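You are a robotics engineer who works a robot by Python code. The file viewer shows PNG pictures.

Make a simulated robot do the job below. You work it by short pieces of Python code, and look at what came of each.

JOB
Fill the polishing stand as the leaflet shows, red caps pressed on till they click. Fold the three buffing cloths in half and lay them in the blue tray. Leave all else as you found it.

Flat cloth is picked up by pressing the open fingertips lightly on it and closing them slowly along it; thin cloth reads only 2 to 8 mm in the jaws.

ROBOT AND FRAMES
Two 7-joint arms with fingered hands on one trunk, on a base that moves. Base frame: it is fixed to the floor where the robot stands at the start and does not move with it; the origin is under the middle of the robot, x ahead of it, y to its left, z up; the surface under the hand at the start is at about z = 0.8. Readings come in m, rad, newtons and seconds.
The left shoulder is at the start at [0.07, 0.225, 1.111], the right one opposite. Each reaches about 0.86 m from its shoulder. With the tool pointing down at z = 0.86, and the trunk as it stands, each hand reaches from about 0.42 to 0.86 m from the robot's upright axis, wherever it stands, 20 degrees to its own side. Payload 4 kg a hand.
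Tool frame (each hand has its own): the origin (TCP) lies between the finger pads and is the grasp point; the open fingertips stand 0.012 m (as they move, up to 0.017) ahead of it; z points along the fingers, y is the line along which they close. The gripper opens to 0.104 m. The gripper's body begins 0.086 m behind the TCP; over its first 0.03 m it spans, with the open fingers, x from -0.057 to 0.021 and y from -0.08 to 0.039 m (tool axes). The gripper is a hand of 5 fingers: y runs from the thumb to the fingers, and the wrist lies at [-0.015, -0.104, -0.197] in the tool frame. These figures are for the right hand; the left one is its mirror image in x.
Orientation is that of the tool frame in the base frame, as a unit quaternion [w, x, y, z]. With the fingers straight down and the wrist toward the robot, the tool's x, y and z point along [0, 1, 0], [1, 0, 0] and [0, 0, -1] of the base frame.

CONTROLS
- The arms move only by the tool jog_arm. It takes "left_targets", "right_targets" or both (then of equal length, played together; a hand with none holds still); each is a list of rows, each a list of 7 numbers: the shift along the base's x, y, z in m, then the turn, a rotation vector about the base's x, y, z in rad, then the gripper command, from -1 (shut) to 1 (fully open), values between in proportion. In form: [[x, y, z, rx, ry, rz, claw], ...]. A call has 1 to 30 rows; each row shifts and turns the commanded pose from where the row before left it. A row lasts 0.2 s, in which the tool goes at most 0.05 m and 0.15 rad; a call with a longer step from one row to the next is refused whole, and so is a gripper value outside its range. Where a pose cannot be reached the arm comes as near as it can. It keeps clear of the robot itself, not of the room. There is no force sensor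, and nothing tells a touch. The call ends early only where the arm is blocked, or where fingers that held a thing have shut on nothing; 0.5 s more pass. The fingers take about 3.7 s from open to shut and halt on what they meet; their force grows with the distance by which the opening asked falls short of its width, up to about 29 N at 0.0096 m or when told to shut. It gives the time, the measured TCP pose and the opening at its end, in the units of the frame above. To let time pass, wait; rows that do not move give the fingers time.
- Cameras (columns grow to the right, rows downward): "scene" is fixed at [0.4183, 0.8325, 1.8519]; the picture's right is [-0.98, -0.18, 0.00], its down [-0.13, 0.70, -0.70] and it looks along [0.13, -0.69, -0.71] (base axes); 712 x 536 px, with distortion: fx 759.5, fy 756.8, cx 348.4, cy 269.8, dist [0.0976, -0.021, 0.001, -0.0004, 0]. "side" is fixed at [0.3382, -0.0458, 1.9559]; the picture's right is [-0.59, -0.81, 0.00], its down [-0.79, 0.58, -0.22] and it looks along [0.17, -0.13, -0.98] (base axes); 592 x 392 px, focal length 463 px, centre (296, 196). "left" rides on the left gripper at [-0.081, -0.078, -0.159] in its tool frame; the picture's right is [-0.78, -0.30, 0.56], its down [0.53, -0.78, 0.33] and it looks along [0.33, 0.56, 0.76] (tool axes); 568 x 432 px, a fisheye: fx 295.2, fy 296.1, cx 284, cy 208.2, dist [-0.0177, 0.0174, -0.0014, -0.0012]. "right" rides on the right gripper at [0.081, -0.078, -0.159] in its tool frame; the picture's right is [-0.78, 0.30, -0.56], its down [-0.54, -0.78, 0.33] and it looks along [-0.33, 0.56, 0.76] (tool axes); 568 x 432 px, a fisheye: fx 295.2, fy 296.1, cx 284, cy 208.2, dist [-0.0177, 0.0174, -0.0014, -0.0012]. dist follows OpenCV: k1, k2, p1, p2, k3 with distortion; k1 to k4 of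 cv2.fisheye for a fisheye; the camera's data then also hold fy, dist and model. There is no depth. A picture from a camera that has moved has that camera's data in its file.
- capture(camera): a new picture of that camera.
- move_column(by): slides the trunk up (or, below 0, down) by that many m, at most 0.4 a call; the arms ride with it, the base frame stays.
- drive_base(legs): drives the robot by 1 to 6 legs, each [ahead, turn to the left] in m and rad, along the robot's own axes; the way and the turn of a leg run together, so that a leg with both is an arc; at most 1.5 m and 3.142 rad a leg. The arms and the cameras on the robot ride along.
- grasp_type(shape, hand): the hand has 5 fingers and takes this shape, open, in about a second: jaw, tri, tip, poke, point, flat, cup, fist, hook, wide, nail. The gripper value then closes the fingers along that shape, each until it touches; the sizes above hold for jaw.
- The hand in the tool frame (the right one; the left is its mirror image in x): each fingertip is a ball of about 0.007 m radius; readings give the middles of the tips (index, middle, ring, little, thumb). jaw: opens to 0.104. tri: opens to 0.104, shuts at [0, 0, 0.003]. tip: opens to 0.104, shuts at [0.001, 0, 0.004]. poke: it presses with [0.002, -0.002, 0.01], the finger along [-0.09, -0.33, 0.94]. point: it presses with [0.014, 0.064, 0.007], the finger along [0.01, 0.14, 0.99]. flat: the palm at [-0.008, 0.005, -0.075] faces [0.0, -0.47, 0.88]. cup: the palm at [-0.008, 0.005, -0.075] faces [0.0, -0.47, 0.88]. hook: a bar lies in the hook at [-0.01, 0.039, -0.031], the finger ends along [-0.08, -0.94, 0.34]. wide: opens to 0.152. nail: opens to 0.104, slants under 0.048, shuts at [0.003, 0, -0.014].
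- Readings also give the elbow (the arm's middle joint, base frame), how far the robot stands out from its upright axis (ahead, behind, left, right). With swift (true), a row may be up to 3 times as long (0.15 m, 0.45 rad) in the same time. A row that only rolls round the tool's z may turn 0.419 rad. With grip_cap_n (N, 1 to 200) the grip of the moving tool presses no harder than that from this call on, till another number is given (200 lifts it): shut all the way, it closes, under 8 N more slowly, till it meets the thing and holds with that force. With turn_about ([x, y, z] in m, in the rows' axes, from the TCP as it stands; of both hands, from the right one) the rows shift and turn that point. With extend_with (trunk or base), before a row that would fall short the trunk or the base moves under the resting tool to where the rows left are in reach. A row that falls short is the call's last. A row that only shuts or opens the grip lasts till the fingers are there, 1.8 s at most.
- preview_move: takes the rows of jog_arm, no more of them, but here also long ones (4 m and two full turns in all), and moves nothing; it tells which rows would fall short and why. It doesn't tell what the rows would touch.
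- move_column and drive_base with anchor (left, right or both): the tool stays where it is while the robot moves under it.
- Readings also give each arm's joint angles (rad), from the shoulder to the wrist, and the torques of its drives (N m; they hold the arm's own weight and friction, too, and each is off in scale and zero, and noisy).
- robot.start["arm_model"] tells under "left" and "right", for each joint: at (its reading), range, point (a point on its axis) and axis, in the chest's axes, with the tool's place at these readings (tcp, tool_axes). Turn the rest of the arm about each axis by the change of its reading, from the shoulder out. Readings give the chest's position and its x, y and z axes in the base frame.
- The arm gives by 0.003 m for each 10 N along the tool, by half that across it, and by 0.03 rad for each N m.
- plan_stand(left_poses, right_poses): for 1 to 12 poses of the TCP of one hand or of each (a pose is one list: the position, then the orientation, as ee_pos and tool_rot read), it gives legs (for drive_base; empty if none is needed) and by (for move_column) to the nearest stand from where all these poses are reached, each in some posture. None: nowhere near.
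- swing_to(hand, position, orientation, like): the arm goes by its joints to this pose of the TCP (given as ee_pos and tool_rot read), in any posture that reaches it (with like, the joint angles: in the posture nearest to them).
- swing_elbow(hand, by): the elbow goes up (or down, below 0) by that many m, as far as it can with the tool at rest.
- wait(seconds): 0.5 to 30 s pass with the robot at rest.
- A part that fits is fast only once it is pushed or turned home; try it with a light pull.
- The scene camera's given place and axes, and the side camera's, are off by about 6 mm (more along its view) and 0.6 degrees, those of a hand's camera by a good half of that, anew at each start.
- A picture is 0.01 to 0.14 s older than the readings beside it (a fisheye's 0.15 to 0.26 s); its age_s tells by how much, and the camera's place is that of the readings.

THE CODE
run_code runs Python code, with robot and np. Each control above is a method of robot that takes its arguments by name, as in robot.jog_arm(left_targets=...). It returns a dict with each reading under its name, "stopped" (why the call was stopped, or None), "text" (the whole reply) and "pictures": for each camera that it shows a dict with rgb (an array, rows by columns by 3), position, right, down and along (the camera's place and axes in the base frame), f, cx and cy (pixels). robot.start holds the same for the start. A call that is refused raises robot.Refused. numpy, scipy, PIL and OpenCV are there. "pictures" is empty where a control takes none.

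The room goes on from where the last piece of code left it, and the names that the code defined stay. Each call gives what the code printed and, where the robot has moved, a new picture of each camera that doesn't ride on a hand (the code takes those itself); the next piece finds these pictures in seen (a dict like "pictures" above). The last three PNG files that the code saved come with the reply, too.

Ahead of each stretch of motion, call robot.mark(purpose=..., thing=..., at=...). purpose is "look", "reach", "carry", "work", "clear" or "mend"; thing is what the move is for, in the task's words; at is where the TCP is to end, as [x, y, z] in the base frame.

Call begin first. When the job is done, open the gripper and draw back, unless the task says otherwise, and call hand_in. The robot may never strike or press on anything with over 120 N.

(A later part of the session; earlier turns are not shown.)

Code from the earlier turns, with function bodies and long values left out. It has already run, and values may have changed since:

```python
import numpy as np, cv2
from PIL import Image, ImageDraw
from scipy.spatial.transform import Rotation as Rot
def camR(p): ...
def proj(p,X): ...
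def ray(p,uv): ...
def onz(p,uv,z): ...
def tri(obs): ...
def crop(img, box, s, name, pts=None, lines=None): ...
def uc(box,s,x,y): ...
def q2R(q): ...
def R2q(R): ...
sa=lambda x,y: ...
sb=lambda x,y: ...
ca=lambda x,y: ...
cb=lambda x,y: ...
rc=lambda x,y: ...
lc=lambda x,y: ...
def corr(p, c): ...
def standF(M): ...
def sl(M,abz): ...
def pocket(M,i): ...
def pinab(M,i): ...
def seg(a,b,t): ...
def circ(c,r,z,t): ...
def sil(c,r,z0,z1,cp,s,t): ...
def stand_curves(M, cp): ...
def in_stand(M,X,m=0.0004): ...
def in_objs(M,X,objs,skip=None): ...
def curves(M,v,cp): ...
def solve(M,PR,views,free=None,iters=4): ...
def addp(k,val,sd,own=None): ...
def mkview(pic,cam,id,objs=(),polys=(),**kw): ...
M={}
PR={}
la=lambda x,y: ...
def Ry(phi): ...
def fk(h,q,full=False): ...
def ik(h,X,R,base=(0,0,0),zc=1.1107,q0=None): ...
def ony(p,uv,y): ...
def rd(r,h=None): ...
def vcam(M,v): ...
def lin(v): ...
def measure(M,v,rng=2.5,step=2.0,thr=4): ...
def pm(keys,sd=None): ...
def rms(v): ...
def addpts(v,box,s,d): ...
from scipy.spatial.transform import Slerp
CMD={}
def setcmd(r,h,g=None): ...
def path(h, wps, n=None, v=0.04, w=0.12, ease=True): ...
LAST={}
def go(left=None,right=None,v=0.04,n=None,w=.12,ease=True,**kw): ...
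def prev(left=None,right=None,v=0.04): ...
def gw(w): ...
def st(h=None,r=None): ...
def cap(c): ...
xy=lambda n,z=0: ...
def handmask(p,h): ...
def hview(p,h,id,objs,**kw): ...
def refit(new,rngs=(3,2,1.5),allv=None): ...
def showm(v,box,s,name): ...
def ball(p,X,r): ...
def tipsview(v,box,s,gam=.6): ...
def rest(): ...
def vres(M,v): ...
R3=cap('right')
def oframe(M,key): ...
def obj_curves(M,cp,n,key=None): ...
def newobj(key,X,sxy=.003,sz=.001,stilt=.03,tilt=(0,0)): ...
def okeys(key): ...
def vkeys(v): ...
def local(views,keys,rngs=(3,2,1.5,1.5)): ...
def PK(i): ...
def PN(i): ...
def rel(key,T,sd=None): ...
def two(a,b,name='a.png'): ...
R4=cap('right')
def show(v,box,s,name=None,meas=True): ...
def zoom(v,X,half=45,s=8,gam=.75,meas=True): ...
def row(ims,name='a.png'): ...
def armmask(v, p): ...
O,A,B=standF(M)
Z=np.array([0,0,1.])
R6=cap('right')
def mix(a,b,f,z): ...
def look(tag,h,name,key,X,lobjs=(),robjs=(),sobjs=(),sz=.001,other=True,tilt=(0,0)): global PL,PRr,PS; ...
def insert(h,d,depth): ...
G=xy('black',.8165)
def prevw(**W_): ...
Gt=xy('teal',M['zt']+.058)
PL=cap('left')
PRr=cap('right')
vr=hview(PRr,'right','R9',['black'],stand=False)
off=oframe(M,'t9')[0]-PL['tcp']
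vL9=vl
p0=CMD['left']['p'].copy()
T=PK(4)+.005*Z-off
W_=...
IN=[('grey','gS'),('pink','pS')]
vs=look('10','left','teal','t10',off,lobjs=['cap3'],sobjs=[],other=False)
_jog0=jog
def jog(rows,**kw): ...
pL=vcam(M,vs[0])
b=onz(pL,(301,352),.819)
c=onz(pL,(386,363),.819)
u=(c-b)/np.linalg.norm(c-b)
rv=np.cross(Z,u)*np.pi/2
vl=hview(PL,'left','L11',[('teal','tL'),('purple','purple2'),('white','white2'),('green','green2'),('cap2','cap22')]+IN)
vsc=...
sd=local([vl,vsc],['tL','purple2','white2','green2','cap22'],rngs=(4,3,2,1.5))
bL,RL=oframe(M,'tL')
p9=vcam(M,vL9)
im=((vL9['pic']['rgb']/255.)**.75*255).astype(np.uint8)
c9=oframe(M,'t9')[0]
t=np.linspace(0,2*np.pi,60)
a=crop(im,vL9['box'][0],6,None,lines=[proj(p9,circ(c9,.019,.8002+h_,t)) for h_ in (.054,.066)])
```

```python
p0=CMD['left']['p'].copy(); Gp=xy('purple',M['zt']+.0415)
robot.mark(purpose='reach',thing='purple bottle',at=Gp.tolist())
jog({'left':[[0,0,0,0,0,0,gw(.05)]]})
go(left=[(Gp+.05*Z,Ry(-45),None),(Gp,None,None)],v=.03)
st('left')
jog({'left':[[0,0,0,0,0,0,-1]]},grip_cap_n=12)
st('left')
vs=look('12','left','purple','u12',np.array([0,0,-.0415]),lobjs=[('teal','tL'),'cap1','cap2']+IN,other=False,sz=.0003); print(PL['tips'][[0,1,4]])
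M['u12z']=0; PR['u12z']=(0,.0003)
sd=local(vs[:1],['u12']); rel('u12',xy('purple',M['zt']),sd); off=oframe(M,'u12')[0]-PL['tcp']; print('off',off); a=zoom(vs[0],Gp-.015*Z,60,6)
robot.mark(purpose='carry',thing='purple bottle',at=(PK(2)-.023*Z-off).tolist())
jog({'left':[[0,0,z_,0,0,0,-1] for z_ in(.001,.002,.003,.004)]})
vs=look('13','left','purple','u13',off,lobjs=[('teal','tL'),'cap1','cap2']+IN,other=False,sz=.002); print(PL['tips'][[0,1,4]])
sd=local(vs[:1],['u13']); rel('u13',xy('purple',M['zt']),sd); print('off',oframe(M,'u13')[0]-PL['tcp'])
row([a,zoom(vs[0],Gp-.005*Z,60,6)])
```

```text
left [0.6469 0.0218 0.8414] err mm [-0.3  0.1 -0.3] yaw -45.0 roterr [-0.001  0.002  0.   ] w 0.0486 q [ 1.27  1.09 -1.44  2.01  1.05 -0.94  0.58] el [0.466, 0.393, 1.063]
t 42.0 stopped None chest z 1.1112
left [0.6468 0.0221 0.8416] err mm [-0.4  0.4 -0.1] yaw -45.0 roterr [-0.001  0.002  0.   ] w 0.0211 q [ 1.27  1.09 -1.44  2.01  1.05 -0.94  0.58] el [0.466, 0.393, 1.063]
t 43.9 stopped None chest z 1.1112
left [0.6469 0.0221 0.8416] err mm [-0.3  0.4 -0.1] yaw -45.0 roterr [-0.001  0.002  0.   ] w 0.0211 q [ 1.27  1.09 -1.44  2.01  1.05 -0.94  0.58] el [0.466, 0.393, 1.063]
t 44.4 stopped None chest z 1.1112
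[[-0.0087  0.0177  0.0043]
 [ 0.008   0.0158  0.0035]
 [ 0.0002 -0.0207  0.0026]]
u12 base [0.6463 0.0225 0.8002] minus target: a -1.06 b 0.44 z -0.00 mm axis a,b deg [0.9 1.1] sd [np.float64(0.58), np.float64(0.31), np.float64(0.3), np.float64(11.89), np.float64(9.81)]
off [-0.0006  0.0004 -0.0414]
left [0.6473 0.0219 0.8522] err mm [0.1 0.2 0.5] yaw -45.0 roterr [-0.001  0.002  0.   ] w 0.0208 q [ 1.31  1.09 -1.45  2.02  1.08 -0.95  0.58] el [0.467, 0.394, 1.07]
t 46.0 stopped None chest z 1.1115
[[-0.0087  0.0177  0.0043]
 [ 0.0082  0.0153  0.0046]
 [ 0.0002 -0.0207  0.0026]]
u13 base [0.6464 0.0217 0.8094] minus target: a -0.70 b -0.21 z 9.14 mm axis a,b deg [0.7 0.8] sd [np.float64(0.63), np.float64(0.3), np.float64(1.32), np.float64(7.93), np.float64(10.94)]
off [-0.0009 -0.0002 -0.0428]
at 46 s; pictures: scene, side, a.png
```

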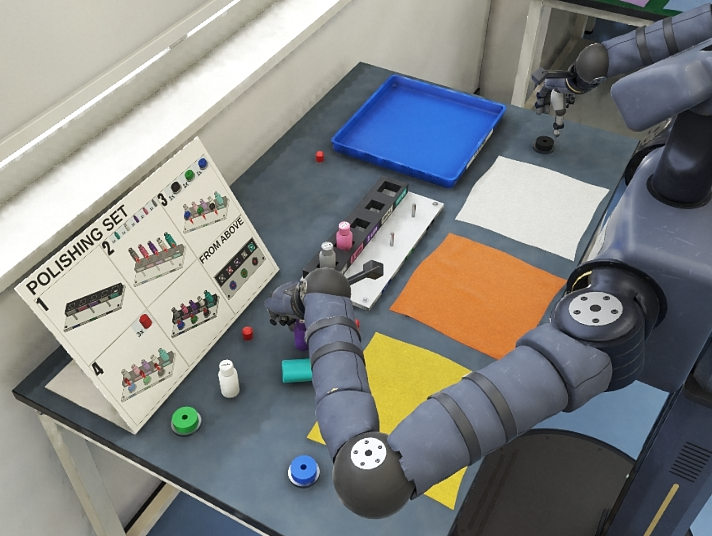

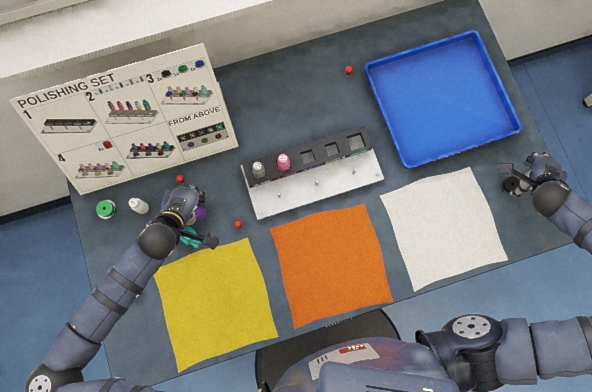

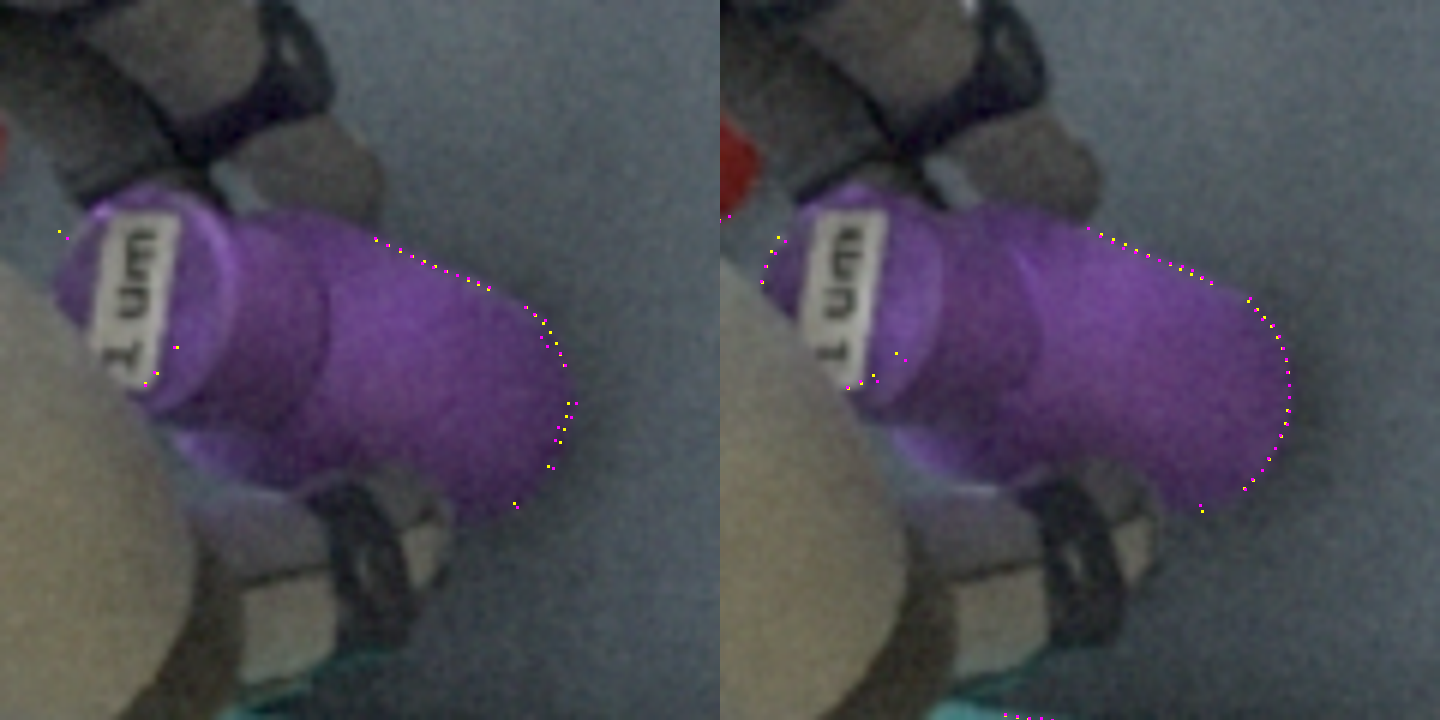

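```python
off=np.array([-.0005,.0003,-.0416]); PU0=PL
p0=CMD['left']['p'].copy(); T=PK(2)+.005*Z-off
go(left=[(p0+.04*Z,None,None),(mix(p0,T,.25,.942),None,None),(mix(p0,T,.85,.942),None,None),(T+.03*Z,None,None),(T,None,None)],v=.03)
vs=look('14','left','purple','u14',off,lobjs=['cap3']+IN,sobjs=IN,other=False,sz=.0005)
for v in vs[:1]: v['thr']=3
sd=local(vs[:1],['u14']); d=rel('u14',PK(2),sd); pm(vkeys(vs[0])); print(PL['tips'][[0,1,4]])
row([zoom(vs[0],PK(2)+.015*Z,70,6),zoom(vs[1],PK(2)+.02*Z,45,8)]); Image.fromarray(PL['rgb']).save('b.png')
```

```text
STOPPED stopped in row 10 (left hand): the held thing left the tool; the commanded pose is now the measured one
Traceback (most recent call last):
  File "code27", line 4, in <module>
    go(left=[(p0+.04*Z,None,None),(mix(p0,T,.25,.942),None,None),(mix(p0,T,.85,.942),None,None),(T+.03*Z,None,None),(T,None,None)],v=.03)
    ~~^^^^^^^^^^^^^^^^^^^^^^^^^^^^^^^^^^^^^^^^^^^^^^^^^^^^^^^^^^^^^^^^^^^^^^^^^^^^^^^^^^^^^^^^^^^^^^^^^^^^^^^^^^^^^^^^^^^^^^^^^^^^^^^^^^^
  File "code25", line 8, in jog
    raise RuntimeError('stopped: '+str(r['stopped']))
RuntimeError: stopped: stopped in row 10 (left hand): the held thing left the tool; the commanded pose is now the measured one
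at 48 s; pictures: scene, side
```

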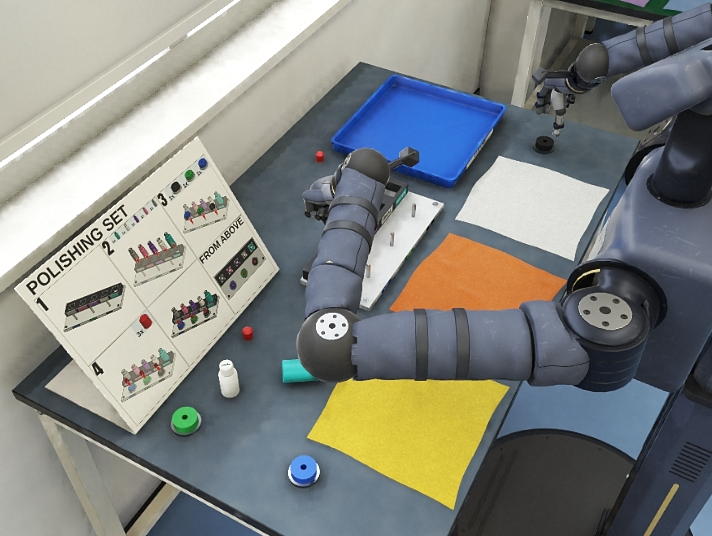

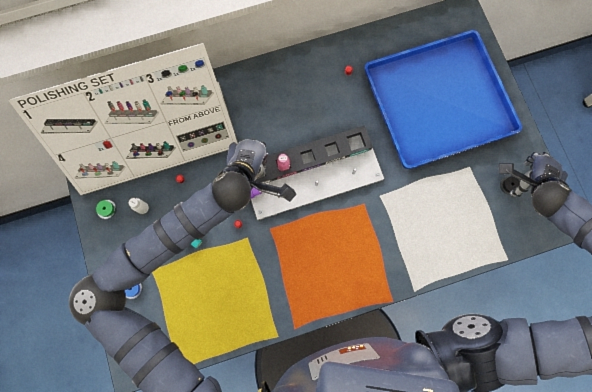

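```python
print(LAST['text'])
rest(); PL=cap('left'); PS=cap('scene'); PD=cap('side')
Image.fromarray(PL['rgb']).resize((1420,1080),Image.BICUBIC).save('a.png')
crop(PD['rgb'],(200,120,340,240),7,'b.png')
```

```text
time_s: 48.4
left_ee_pos: [0.6193, -0.1512, 0.9424]
left_tool_rot: [0.0, 0.924, 0.383, -0.001]
left_width: 0.0
left_shape: tri
left_fingertips: [[-0.0091, 0.0032, 0.0044], [0.0095, 0.0043, 0.004], [0.0255, -0.0071, -0.0553], [0.0362, -0.0084, -0.0619], [0.0005, -0.0062, 0.0033]]
left_joint angles: [1.518, 0.581, -1.421, 1.854, 1.087, -1.257, 0.859]
left_joint torques: [11.79, -0.4, 6.05, 1.48, -0.66, 0.93, -0.1]
left_elbow: [0.545, 0.241, 1.1]
right_ee_pos: [0.238, -0.6568, 0.8772]
right_tool_rot: [-0.002, 0.985, 0.174, -0.001]
right_width: 0.0716
right_shape: tri
right_fingertips: [[0.0088, 0.0422, 0.0045], [-0.0086, 0.0425, 0.0035], [-0.0252, -0.0067, -0.0542], [-0.0355, -0.008, -0.0622], [-0.0001, -0.043, 0.003]]
right_joint angles: [0.504, 2.035, -0.963, 2.159, 0.939, -0.876, 1.588]
right_joint torques: [2.62, 10.26, 5.76, -1.48, -0.66, -0.02, 0.05]
right_elbow: [-0.073, -0.518, 1.234]
left joints allow a turn about the tool's z of: [3.142, -2.618]
trunk travel left (down, up): [-0.607, 0.333]
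robot x, y, heading: [0.0806, -0.0137, -0.324]
stands out: [0.6, 0.27, 0.46, 0.63]
chest position: [0.0816, -0.0128, 1.1119]
chest axes: [[0.9468, -0.3219, 0.0001], [0.3219, 0.9468, -0.0005], [0.0, 0.0005, 1.0]]
stopped in row 10 (left hand): the held thing left the tool; the commanded pose is now the measured one
at 49 s; pictures: scene, side, a.png, b.png
```

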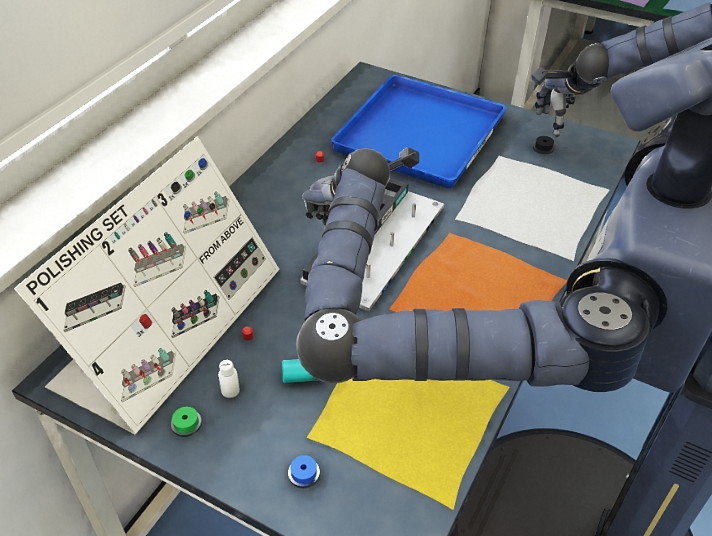

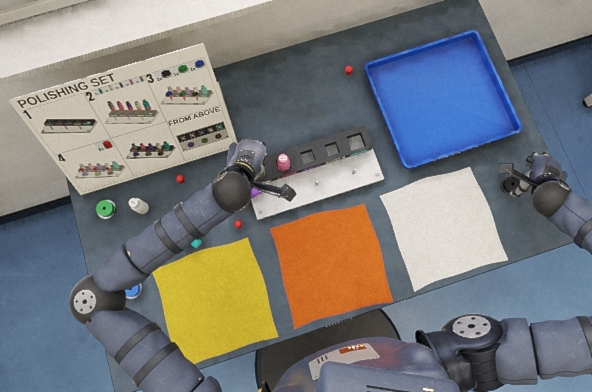

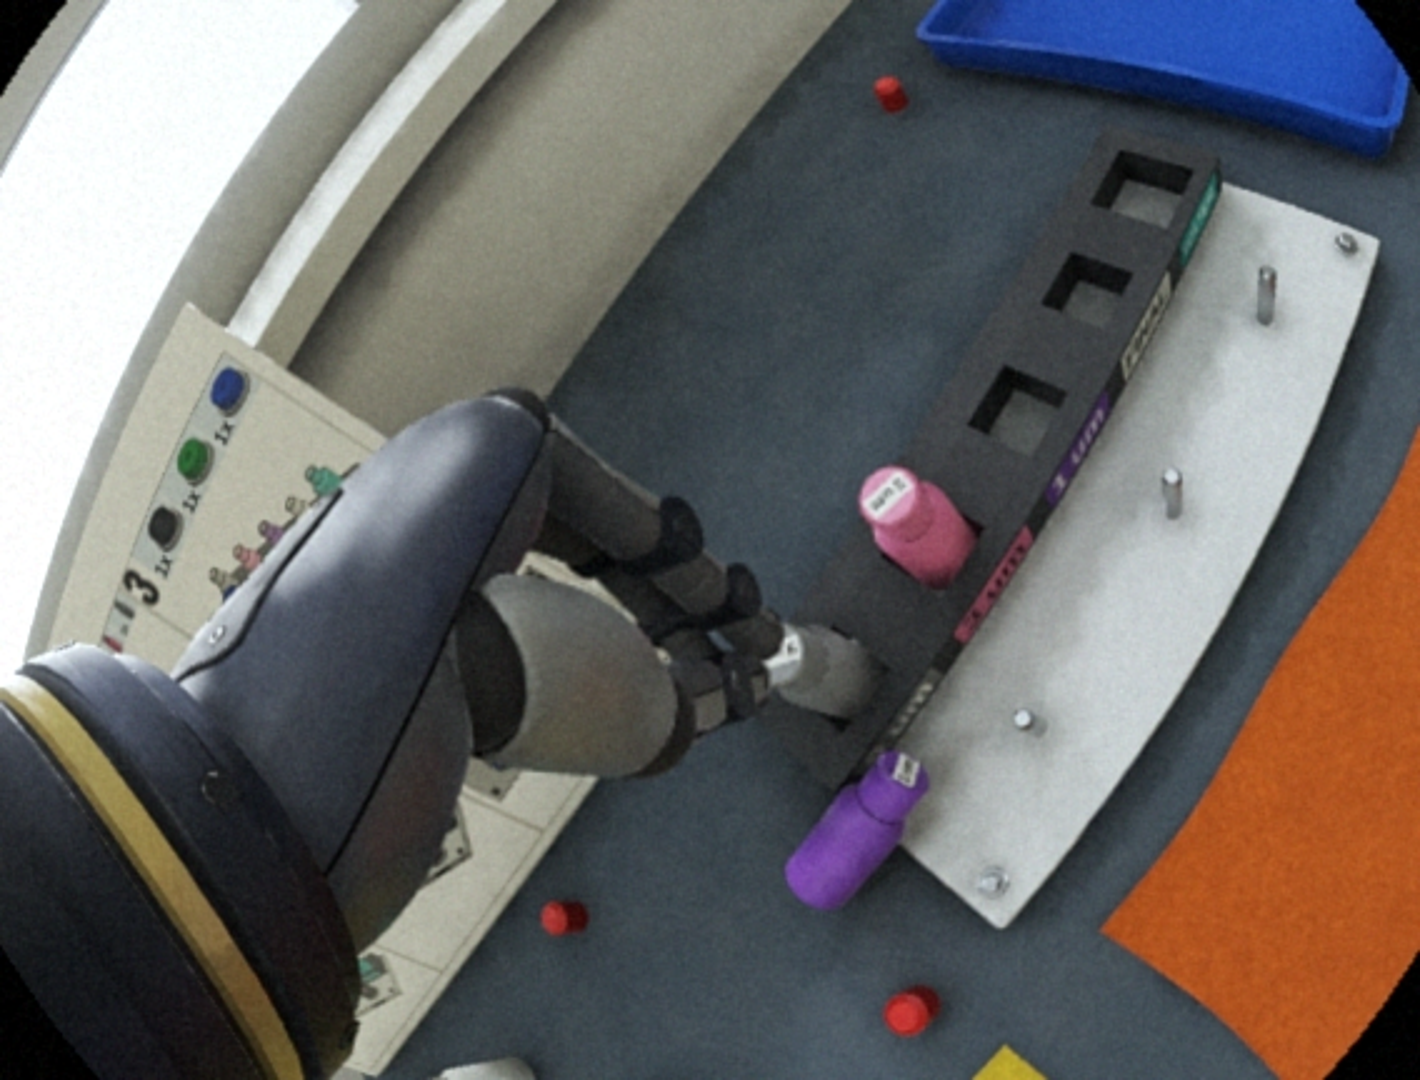

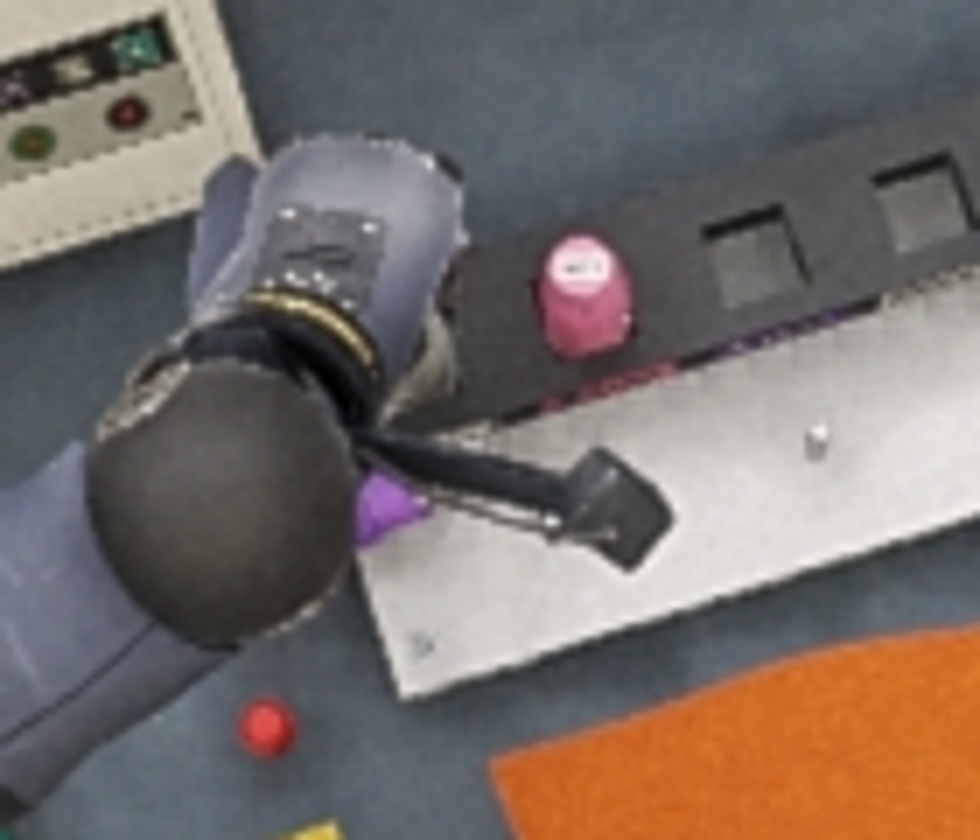

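```python
for n,p in (('grey',R3),('grey',R4),('pink',R6),('teal',vL9['pic']),('purple',PU0)): print(n,p['tips'].round(4).tolist())
vl=hview(PL,'left','L15',['cap1','cap2','cap3']+IN); local([vl],['pS','gS']); rel('gS',PK(0)); rel('pS',PK(1)); pm(vkeys(vl))
pL=vcam(M,vl)
b=onz(pL,uc((0,0),2.5,815,880),.814); c=onz(pL,uc((0,0),2.5,905,770),.84); print(b,c,np.linalg.norm(b-c))
u=(c-b)/np.linalg.norm(c-b); ax=np.cross(Z,u); rv=ax/np.linalg.norm(ax)*np.arccos(u[2])
newobj('uL',b,sxy=.006,sz=.002,tilt=rv[:2],stilt=.2)
vl['objs'].append(('purple','uL'))
sd=local([vl],['uL'],rngs=(5,4,3,2,1.5))
bU,RU=oframe(M,'uL'); print(bU,RU[:,2],np.degrees(np.arcsin(RU[2,2])),[sd[k] for k in okeys('uL')]); print('a,b',(bU-O)@A,(bU-O)@B,RU[:,2]@A,RU[:,2]@B,'lowest rim z',bU[2]-.015*np.sqrt(1-RU[2,2]**2))
row([zoom(vl,bU+RU[:,2]*.035,50,9)])
```

```text
grey [[0.009, 0.0182, 0.0043], [-0.0086, 0.0186, 0.0034], [-0.0256, -0.006, -0.0644], [-0.0369, -0.0063, -0.0687], [-0.0001, -0.0188, 0.0031]]
grey [[0.009, 0.0182, 0.0043], [-0.0086, 0.0186, 0.0034], [-0.0244, -0.0046, -0.0656], [-0.0376, -0.0056, -0.0703], [0.0013, -0.0193, 0.0032]]
pink [[0.009, 0.0166, 0.0044], [-0.0091, 0.0175, 0.004], [-0.0243, -0.0071, -0.0637], [-0.0361, -0.0072, -0.0688], [0.0011, -0.021, 0.0028]]
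teal [[-0.0089, 0.0209, 0.0034], [0.0088, 0.021, 0.0039], [0.0241, -0.0084, -0.0627], [0.0367, -0.0078, -0.0681], [0.0003, -0.0246, 0.0035]]
purple [[-0.0087, 0.0177, 0.0043], [0.0082, 0.0153, 0.0046], [0.0247, -0.0031, -0.0663], [0.0374, -0.0066, -0.0708], [0.0002, -0.0207, 0.0026]]
gS base [ 0.6393 -0.1583  0.8162] minus target: a 0.05 b -0.95 z -21.07 mm axis a,b deg [0.1 0.7] sd 
pS base [ 0.6208 -0.2201  0.8111] minus target: a 1.79 b -0.67 z -26.15 mm axis a,b deg [ 0.2 -0.1] sd 
L15_0=-0.0007 L15_1=0.0005 L15_2=-0.0005 L15_3=0.0004 L15_4=0.0007 L15_5=-0.0003
[ 0.6273 -0.0739  0.814 ] [ 0.5992 -0.1332  0.84  ] 0.07055982628720892
[ 0.6277 -0.071   0.8123] [-0.3908 -0.858   0.3334] 19.47284462735324 [np.float64(0.000441109880714622), np.float64(0.00041128903608228073), np.float64(0.0009296703681275008), np.float64(0.011283153441792402), np.float64(0.005786399959185476)]
a,b -0.008932902131814802 0.20806371579003072 -0.10270933419669188 -0.9371882764947166 lowest rim z 0.7981827549833148
at 49 s; pictures: a.png
```

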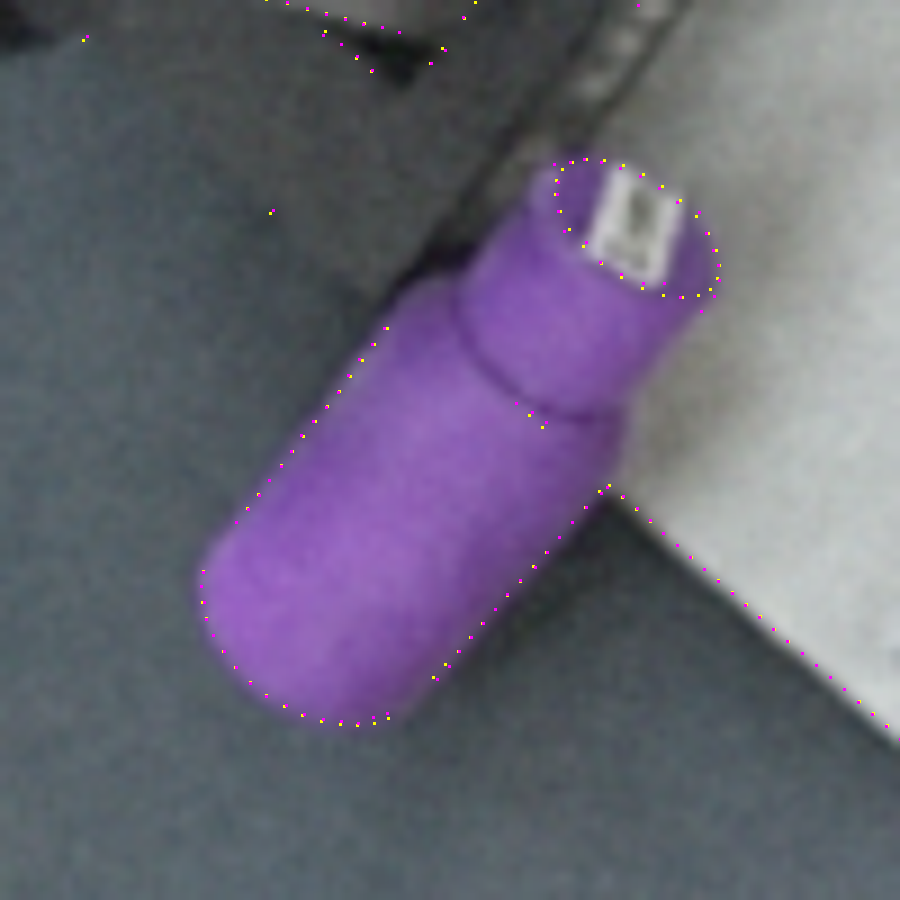

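```python
def Rt(yaw,tilt):
    # yaw of the closing line; tilt about the tool's y (deg)
    return Ry(yaw)@Rot.from_euler('y',tilt,degrees=True).as_matrix()
bL,RL=oframe(M,'tL'); u=RL[:,2].copy(); u[2]=0; u/=np.linalg.norm(u); bL[2]=M['zt']+.019
yawT=np.degrees(np.arctan2(u[1],u[0]))+90; yawT=(yawT+180)%360-180; print(yawT)
Rg=Rt(yawT,35); print(Rg)
Cg=bL+u*.047-.002*Z; Gt=Cg-Rg[:,2]*.0035; print(Gt)
Rf=Rt(15,-55); print('bottle axis at the end',Rf@Rg.T@u)
offT=Rg.T@(bL-Gt); Tf=PK(4)+.005*Z-Rf@offT; print(offT,Tf)
base=(0.0816,-0.0128,-18.78)
q=LAST['left_joint angles']
sl2=Slerp([0,1],Rot.from_matrix([Rg,Rf]))
for f in np.linspace(0,1,6):
    q,e,el=ik('left',mix(Gt,Tf,f,.9 if f else Gt[2]),sl2(f).as_matrix(),base,q0=q); print(round(f,1),q.round(2),round(e,4),el, (sl2(f).as_matrix()@Rg.T@u).round(2))
prevw(left=[(Gt-Rg[:,2]*.06+.02*Z,Rg,gw(.06)),(Gt,None,None),(Gt+.03*Z,None,None),(mix(Gt,Tf,.25,.9),sl2(.5).as_matrix(),None),(mix(Gt,Tf,.5,.91),Rf,None),(Tf+.015*Z,None,None),(Tf-.028*Z,None,None)])
```

```text
-74.62565828286574
[[ 0.7898  0.2651  0.5531]
 [ 0.2172 -0.9642  0.1521]
 [ 0.5736  0.     -0.8192]]
[0.6193 0.078  0.8201]
bottle axis at the end [0. 0. 1.]
[ 0.0396 -0.      0.0288] [ 0.5582 -0.4028  0.8912]
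0.0 [ 1.02  1.3  -1.43  2.29  0.46 -0.8   0.2 ] 0.0 [0.4094 0.4433 1.0561] [-0.96 -0.27 -0.  ]
0.2 [ 1.12  1.04 -1.24  2.32  0.63 -1.11  0.59] 0.0 [0.467  0.3852 1.0375] [-0.85 -0.45  0.26]
0.4 [ 1.09  0.75 -1.24  2.22  0.45 -1.25  1.07] 0.0 [0.504  0.3052 0.9989] [-0.67 -0.51  0.54]
0.6 [ 1.02  0.46 -1.23  2.07  0.26 -1.36  1.48] 0.0 [0.5104 0.2158 0.9573] [-0.44 -0.45  0.78]
0.8 [ 0.85  0.12 -1.12  1.84 -0.01 -1.41  1.75] 0.0 [0.4678 0.1172 0.9004] [-0.2  -0.27  0.94]
1.0 [ 0.83 -0.17 -1.14  1.5  -0.21 -1.36  2.18] 0.0 [0.4268 0.0282 0.9006] [0. 0. 1.]
every row is in reach
left fingertips at the last pose, as now bent (base frame): [[0.564, -0.41, 0.868], [0.561, -0.401, 0.854], [0.535, -0.343, 0.878], [0.532, -0.332, 0.871], [0.554, -0.407, 0.862]]
at 49 s; pictures: scene, side
```

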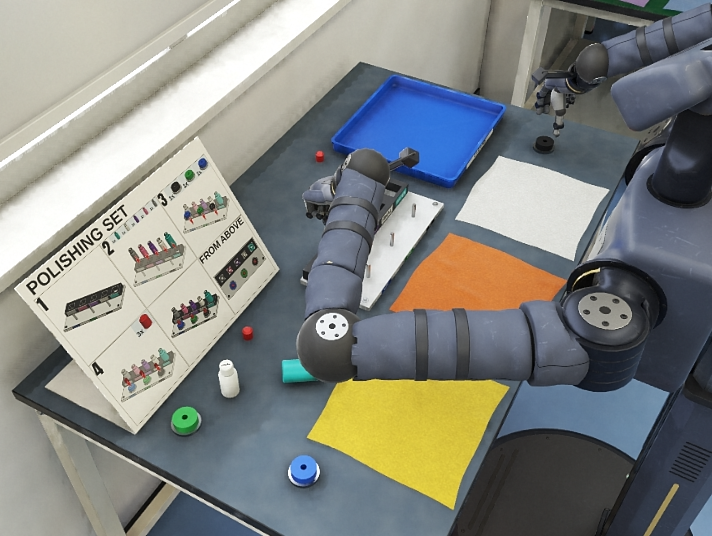

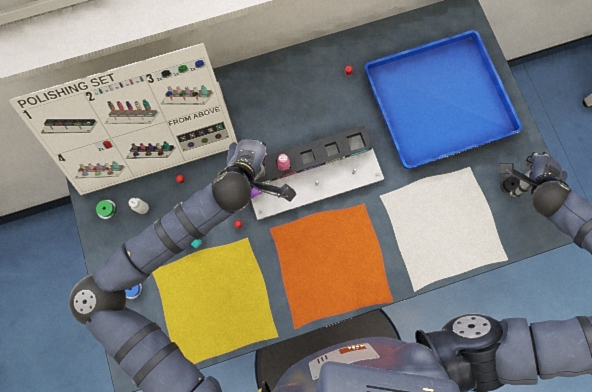

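```python
CMD['left']['R']=Ry(-45)
robot.mark(purpose='mend',thing='teal bottle',at=Gt.tolist())
p0=CMD['left']['p'].copy(); pre=Gt-Rg[:,2]*.05
go(left=[(mix(p0,pre,.7,.925),Rt(-70,27),gw(.06)),(pre,Rg,gw(.06))],v=.03)
rest(); st('left'); PL=cap('left')
newobj('tL2',bL,sxy=.004,sz=.0003,tilt=(M['tLtx'],M['tLty']),stilt=.03)
vl=hview(PL,'left','L16',[('teal','tL2'),('purple','uL'),'cap1','cap2','white']+IN)
sd=local([vl],['tL2']); b2,R2_=oframe(M,'tL2'); print(b2-bL,R2_[:,2],u); pm(vkeys(vl))
row([show(vl,(150,100,450,400),3.5)])
```

```text
left [0.5914 0.0697 0.861 ] err mm [-0.3 -0.7 -0.1] yaw -74.4 roterr [-0.004  0.003  0.004] w 0.0589 q [ 1.34  1.33 -1.65  2.43  0.54 -0.9   0.28] el [0.412, 0.445, 1.084]
t 52.2 stopped None chest z 1.1077
[ 0.001  -0.0003  0.0001] [-0.9625 -0.2709 -0.0132] [-0.9642 -0.2651  0.    ]
L16_0=0.0000 L16_1=-0.0004 L16_2=0.0001 L16_3=0.0006 L16_4=-0.0006 L16_5=-0.0011
at 52 s; pictures: scene, side, a.png
```

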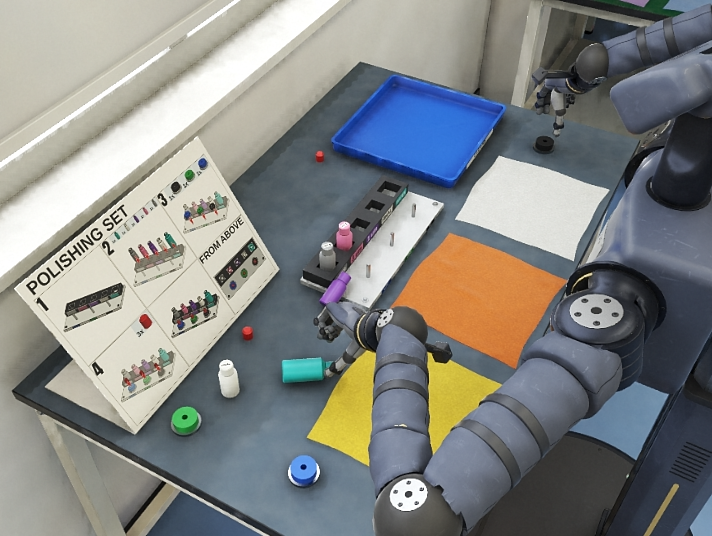

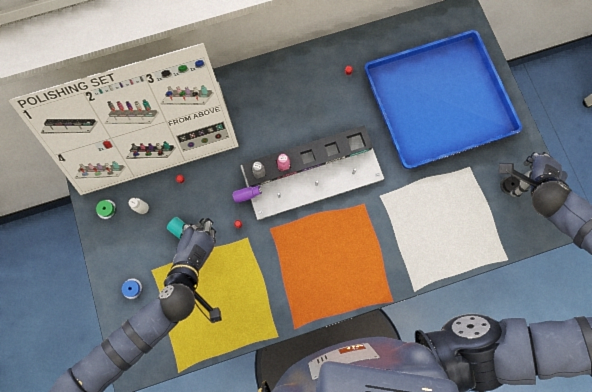

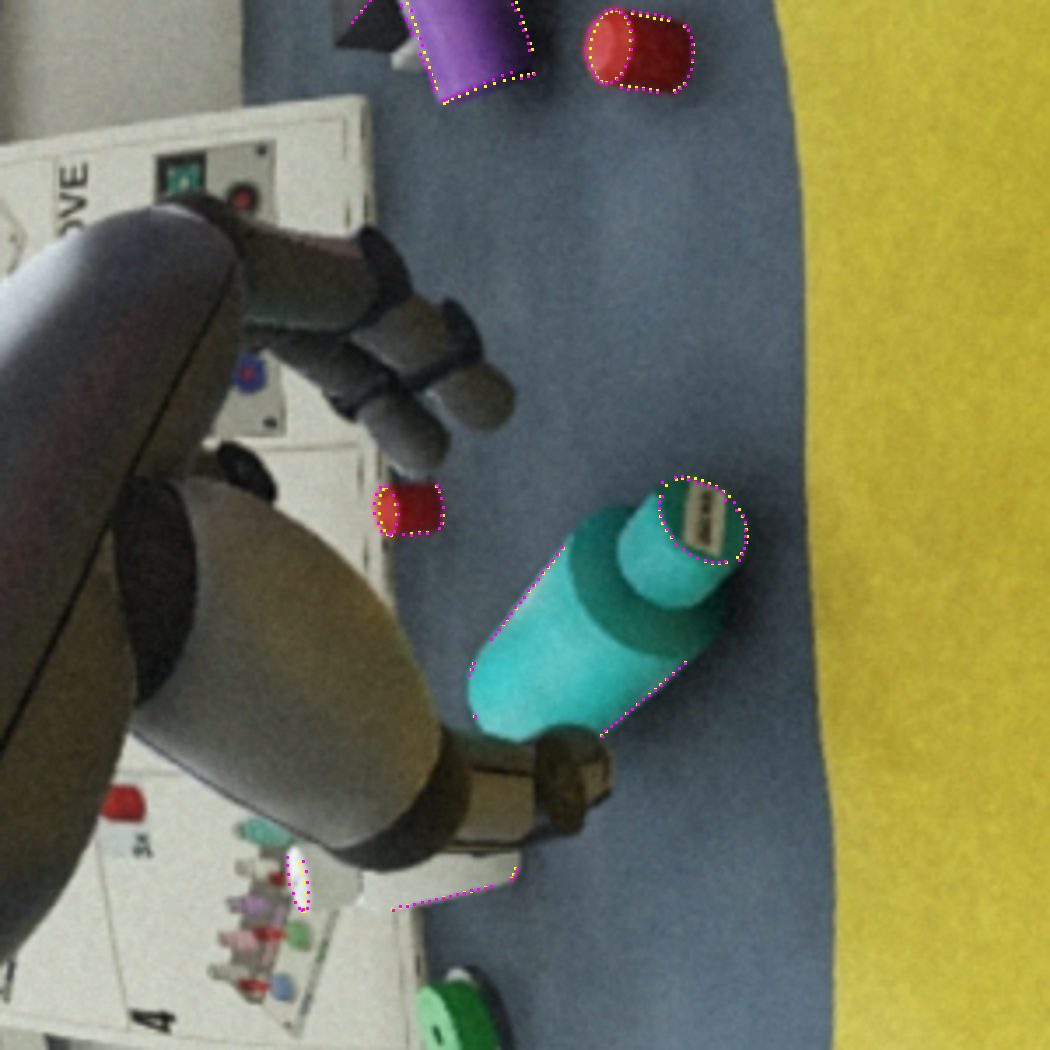

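```python
go(left=[(Gt,None,gw(.056))],v=.015)
st('left')
jog({'left':[[0,0,0,0,0,0,-1]]},grip_cap_n=16)
rest(); st('left'); PT0=cap('left'); print(PT0['tips'][[0,1,4]])
jog({'left':[[0,0,z_,0,0,0,-1] for z_ in(.001,.003,.005,.006,.005)]})
rest(); st('left'); PT1=cap('left'); print(PT1['tips'][[0,1,4]])
row([crop(p['rgb'],(200,170,380,370),4,None) for p in (PT0,PT1)])
```

```text
left [0.6193 0.0778 0.8193] err mm [-0.  -0.2 -0.8] yaw -74.5 roterr [-0.004  0.004  0.002] w 0.0564 q [ 1.25  1.3  -1.68  2.3   0.44 -0.78  0.28] el [0.416, 0.441, 1.072]
t 53.4 stopped None chest z 1.1077
left [0.6194 0.0775 0.8198] err mm [ 0.1 -0.5 -0.3] yaw -74.4 roterr [-0.004  0.003  0.004] w 0.0297 q [ 1.25  1.3  -1.68  2.3   0.44 -0.78  0.28] el [0.416, 0.441, 1.072]
t 55.8 stopped None chest z 1.1077
[[-0.0081  0.0215  0.0035]
 [ 0.0089  0.0222  0.0041]
 [-0.0017 -0.0246  0.0028]]
left [0.6195 0.0773 0.8401] err mm [ 0.2 -0.7 -0. ] yaw -74.4 roterr [-0.004  0.004  0.004] w 0.0297 q [ 1.3   1.32 -1.65  2.32  0.52 -0.8   0.24] el [0.414, 0.444, 1.079]
t 57.8 stopped None chest z 1.1077
[[-0.0098  0.021   0.0035]
 [ 0.0089  0.0222  0.0041]
 [-0.0002 -0.0252  0.003 ]]
at 58 s; pictures: scene, side, a.png
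```

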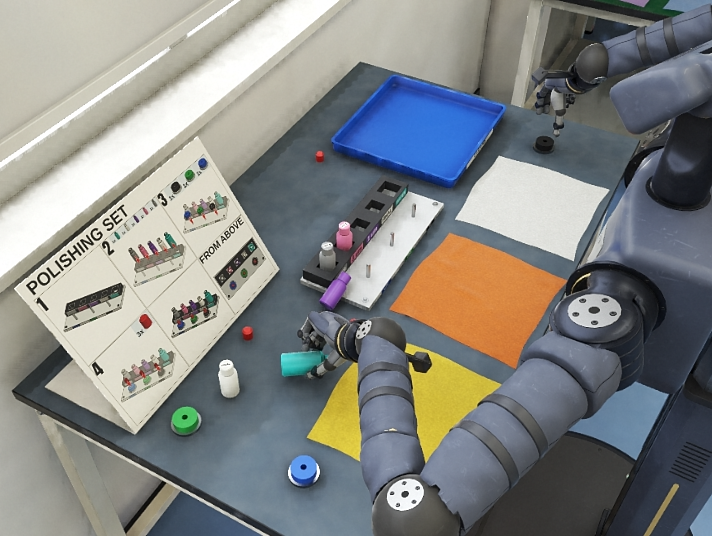

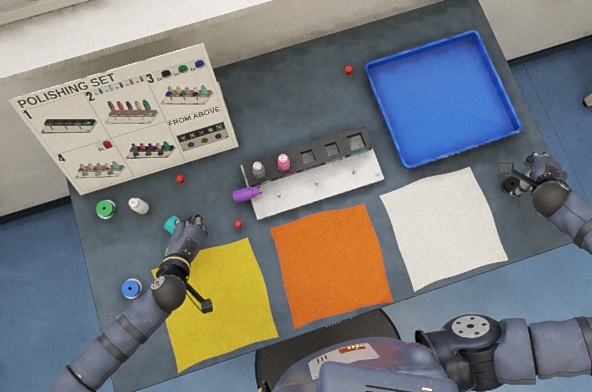

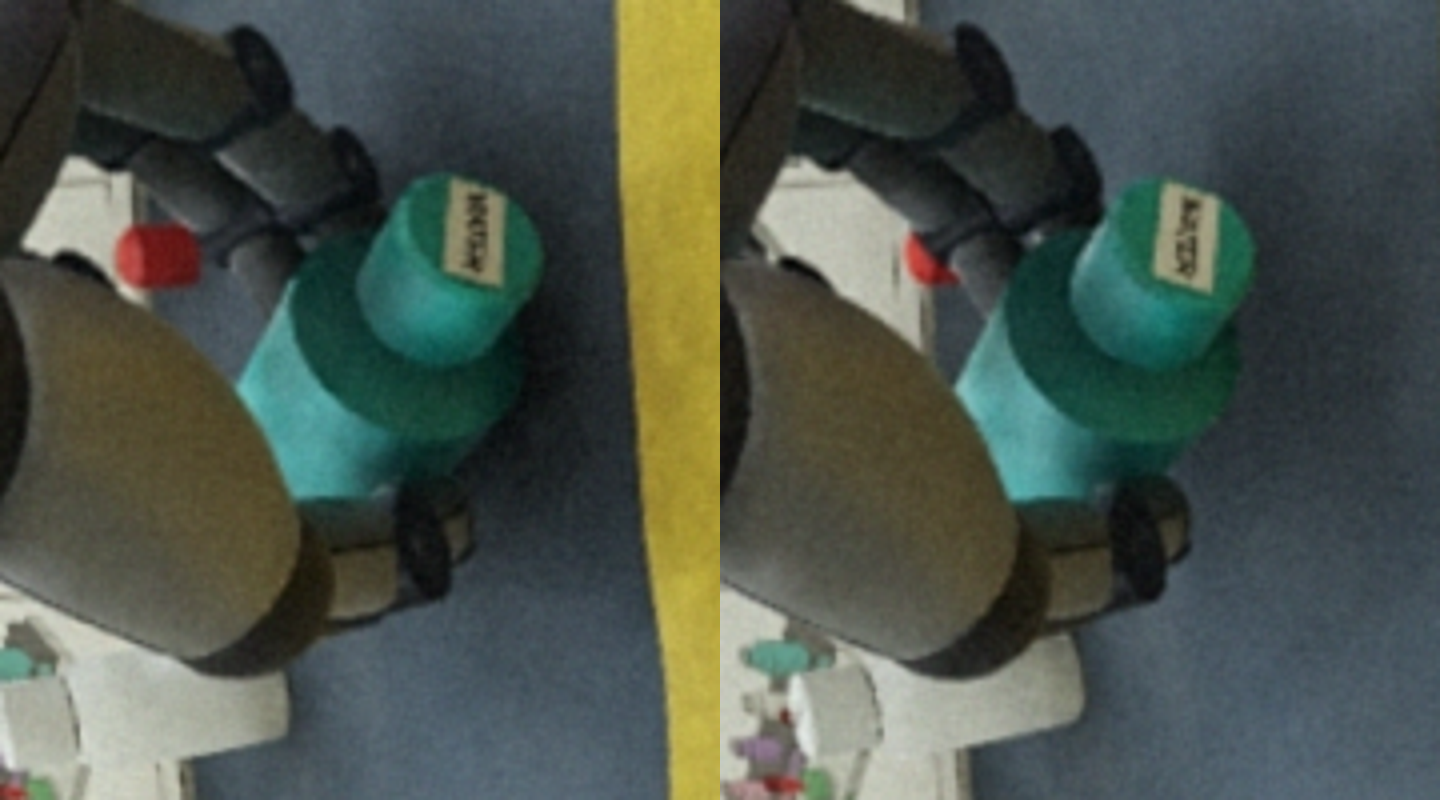

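```python
ps=[PT1]
for i in range(3):
    r=robot.wait(seconds=0.8); LAST.update(r); p=cap('left'); ps.append(p); print(r['time_s'],r['left_width'],p['tips'][[0,1,4]].tolist())
row([crop(p['rgb'],(240,190,350,340),4,None) for p in ps])
```

```text
58.6 0.0297 [[-0.0098, 0.021, 0.0035], [0.0089, 0.0222, 0.0041], [-0.0002, -0.0252, 0.003]]
59.4 0.0294 [[-0.0098, 0.021, 0.0035], [0.0089, 0.0222, 0.0041], [-0.0002, -0.0252, 0.003]]
60.2 0.0294 [[-0.0098, 0.021, 0.0035], [0.0089, 0.0222, 0.0041], [-0.0002, -0.0252, 0.003]]
at 60 s; pictures: scene, side, a.png
```

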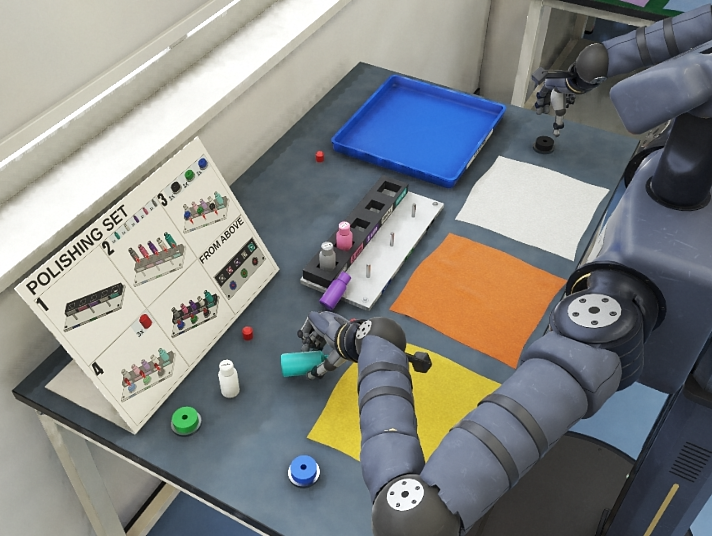

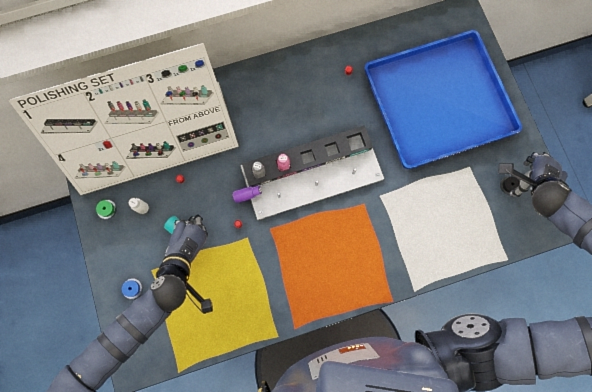

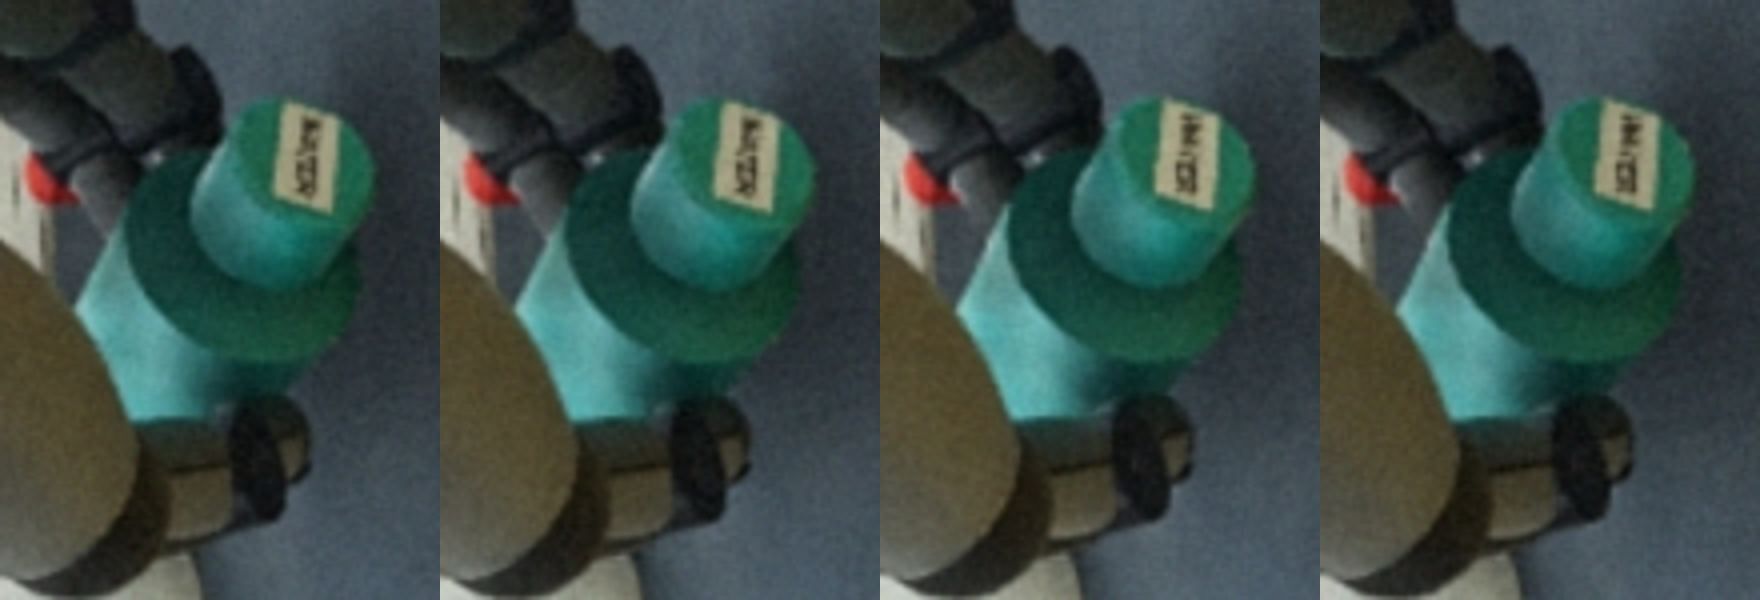

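```python
robot.mark(purpose='mend',thing='teal bottle',at=(Tf-.028*Z).tolist())
p0=CMD['left']['p'].copy(); Wp=np.array([0.515,-0.16,0.905])
go(left=[(mix(p0,Wp,.2,.872),sl2(.25).as_matrix(),None),(mix(p0,Wp,.65,.893),sl2(.7).as_matrix(),None),(Wp,Rf,None)],v=.02,w=.11)
rest(); st('left'); PL=cap('left'); print(PL['tips'][[0,1,4]])
row([crop(PL['rgb'],(100,0,568,432),2.5,None)])
```

```text
left [ 0.5157 -0.1606  0.9051] err mm [ 0.7 -0.6  0.1] yaw 15.2 roterr [ 0.    -0.001  0.003] w 0.0294 q [ 0.81  0.54 -1.29  2.4  -0.07 -1.61  2.37] el [0.474, 0.253, 0.91]
t 65.7 stopped None chest z 1.1072
[[-0.0088  0.0197  0.0035]
 [ 0.0089  0.0222  0.0041]
 [ 0.0005 -0.0251  0.0033]]
at 66 s; pictures: scene, side, a.png
```

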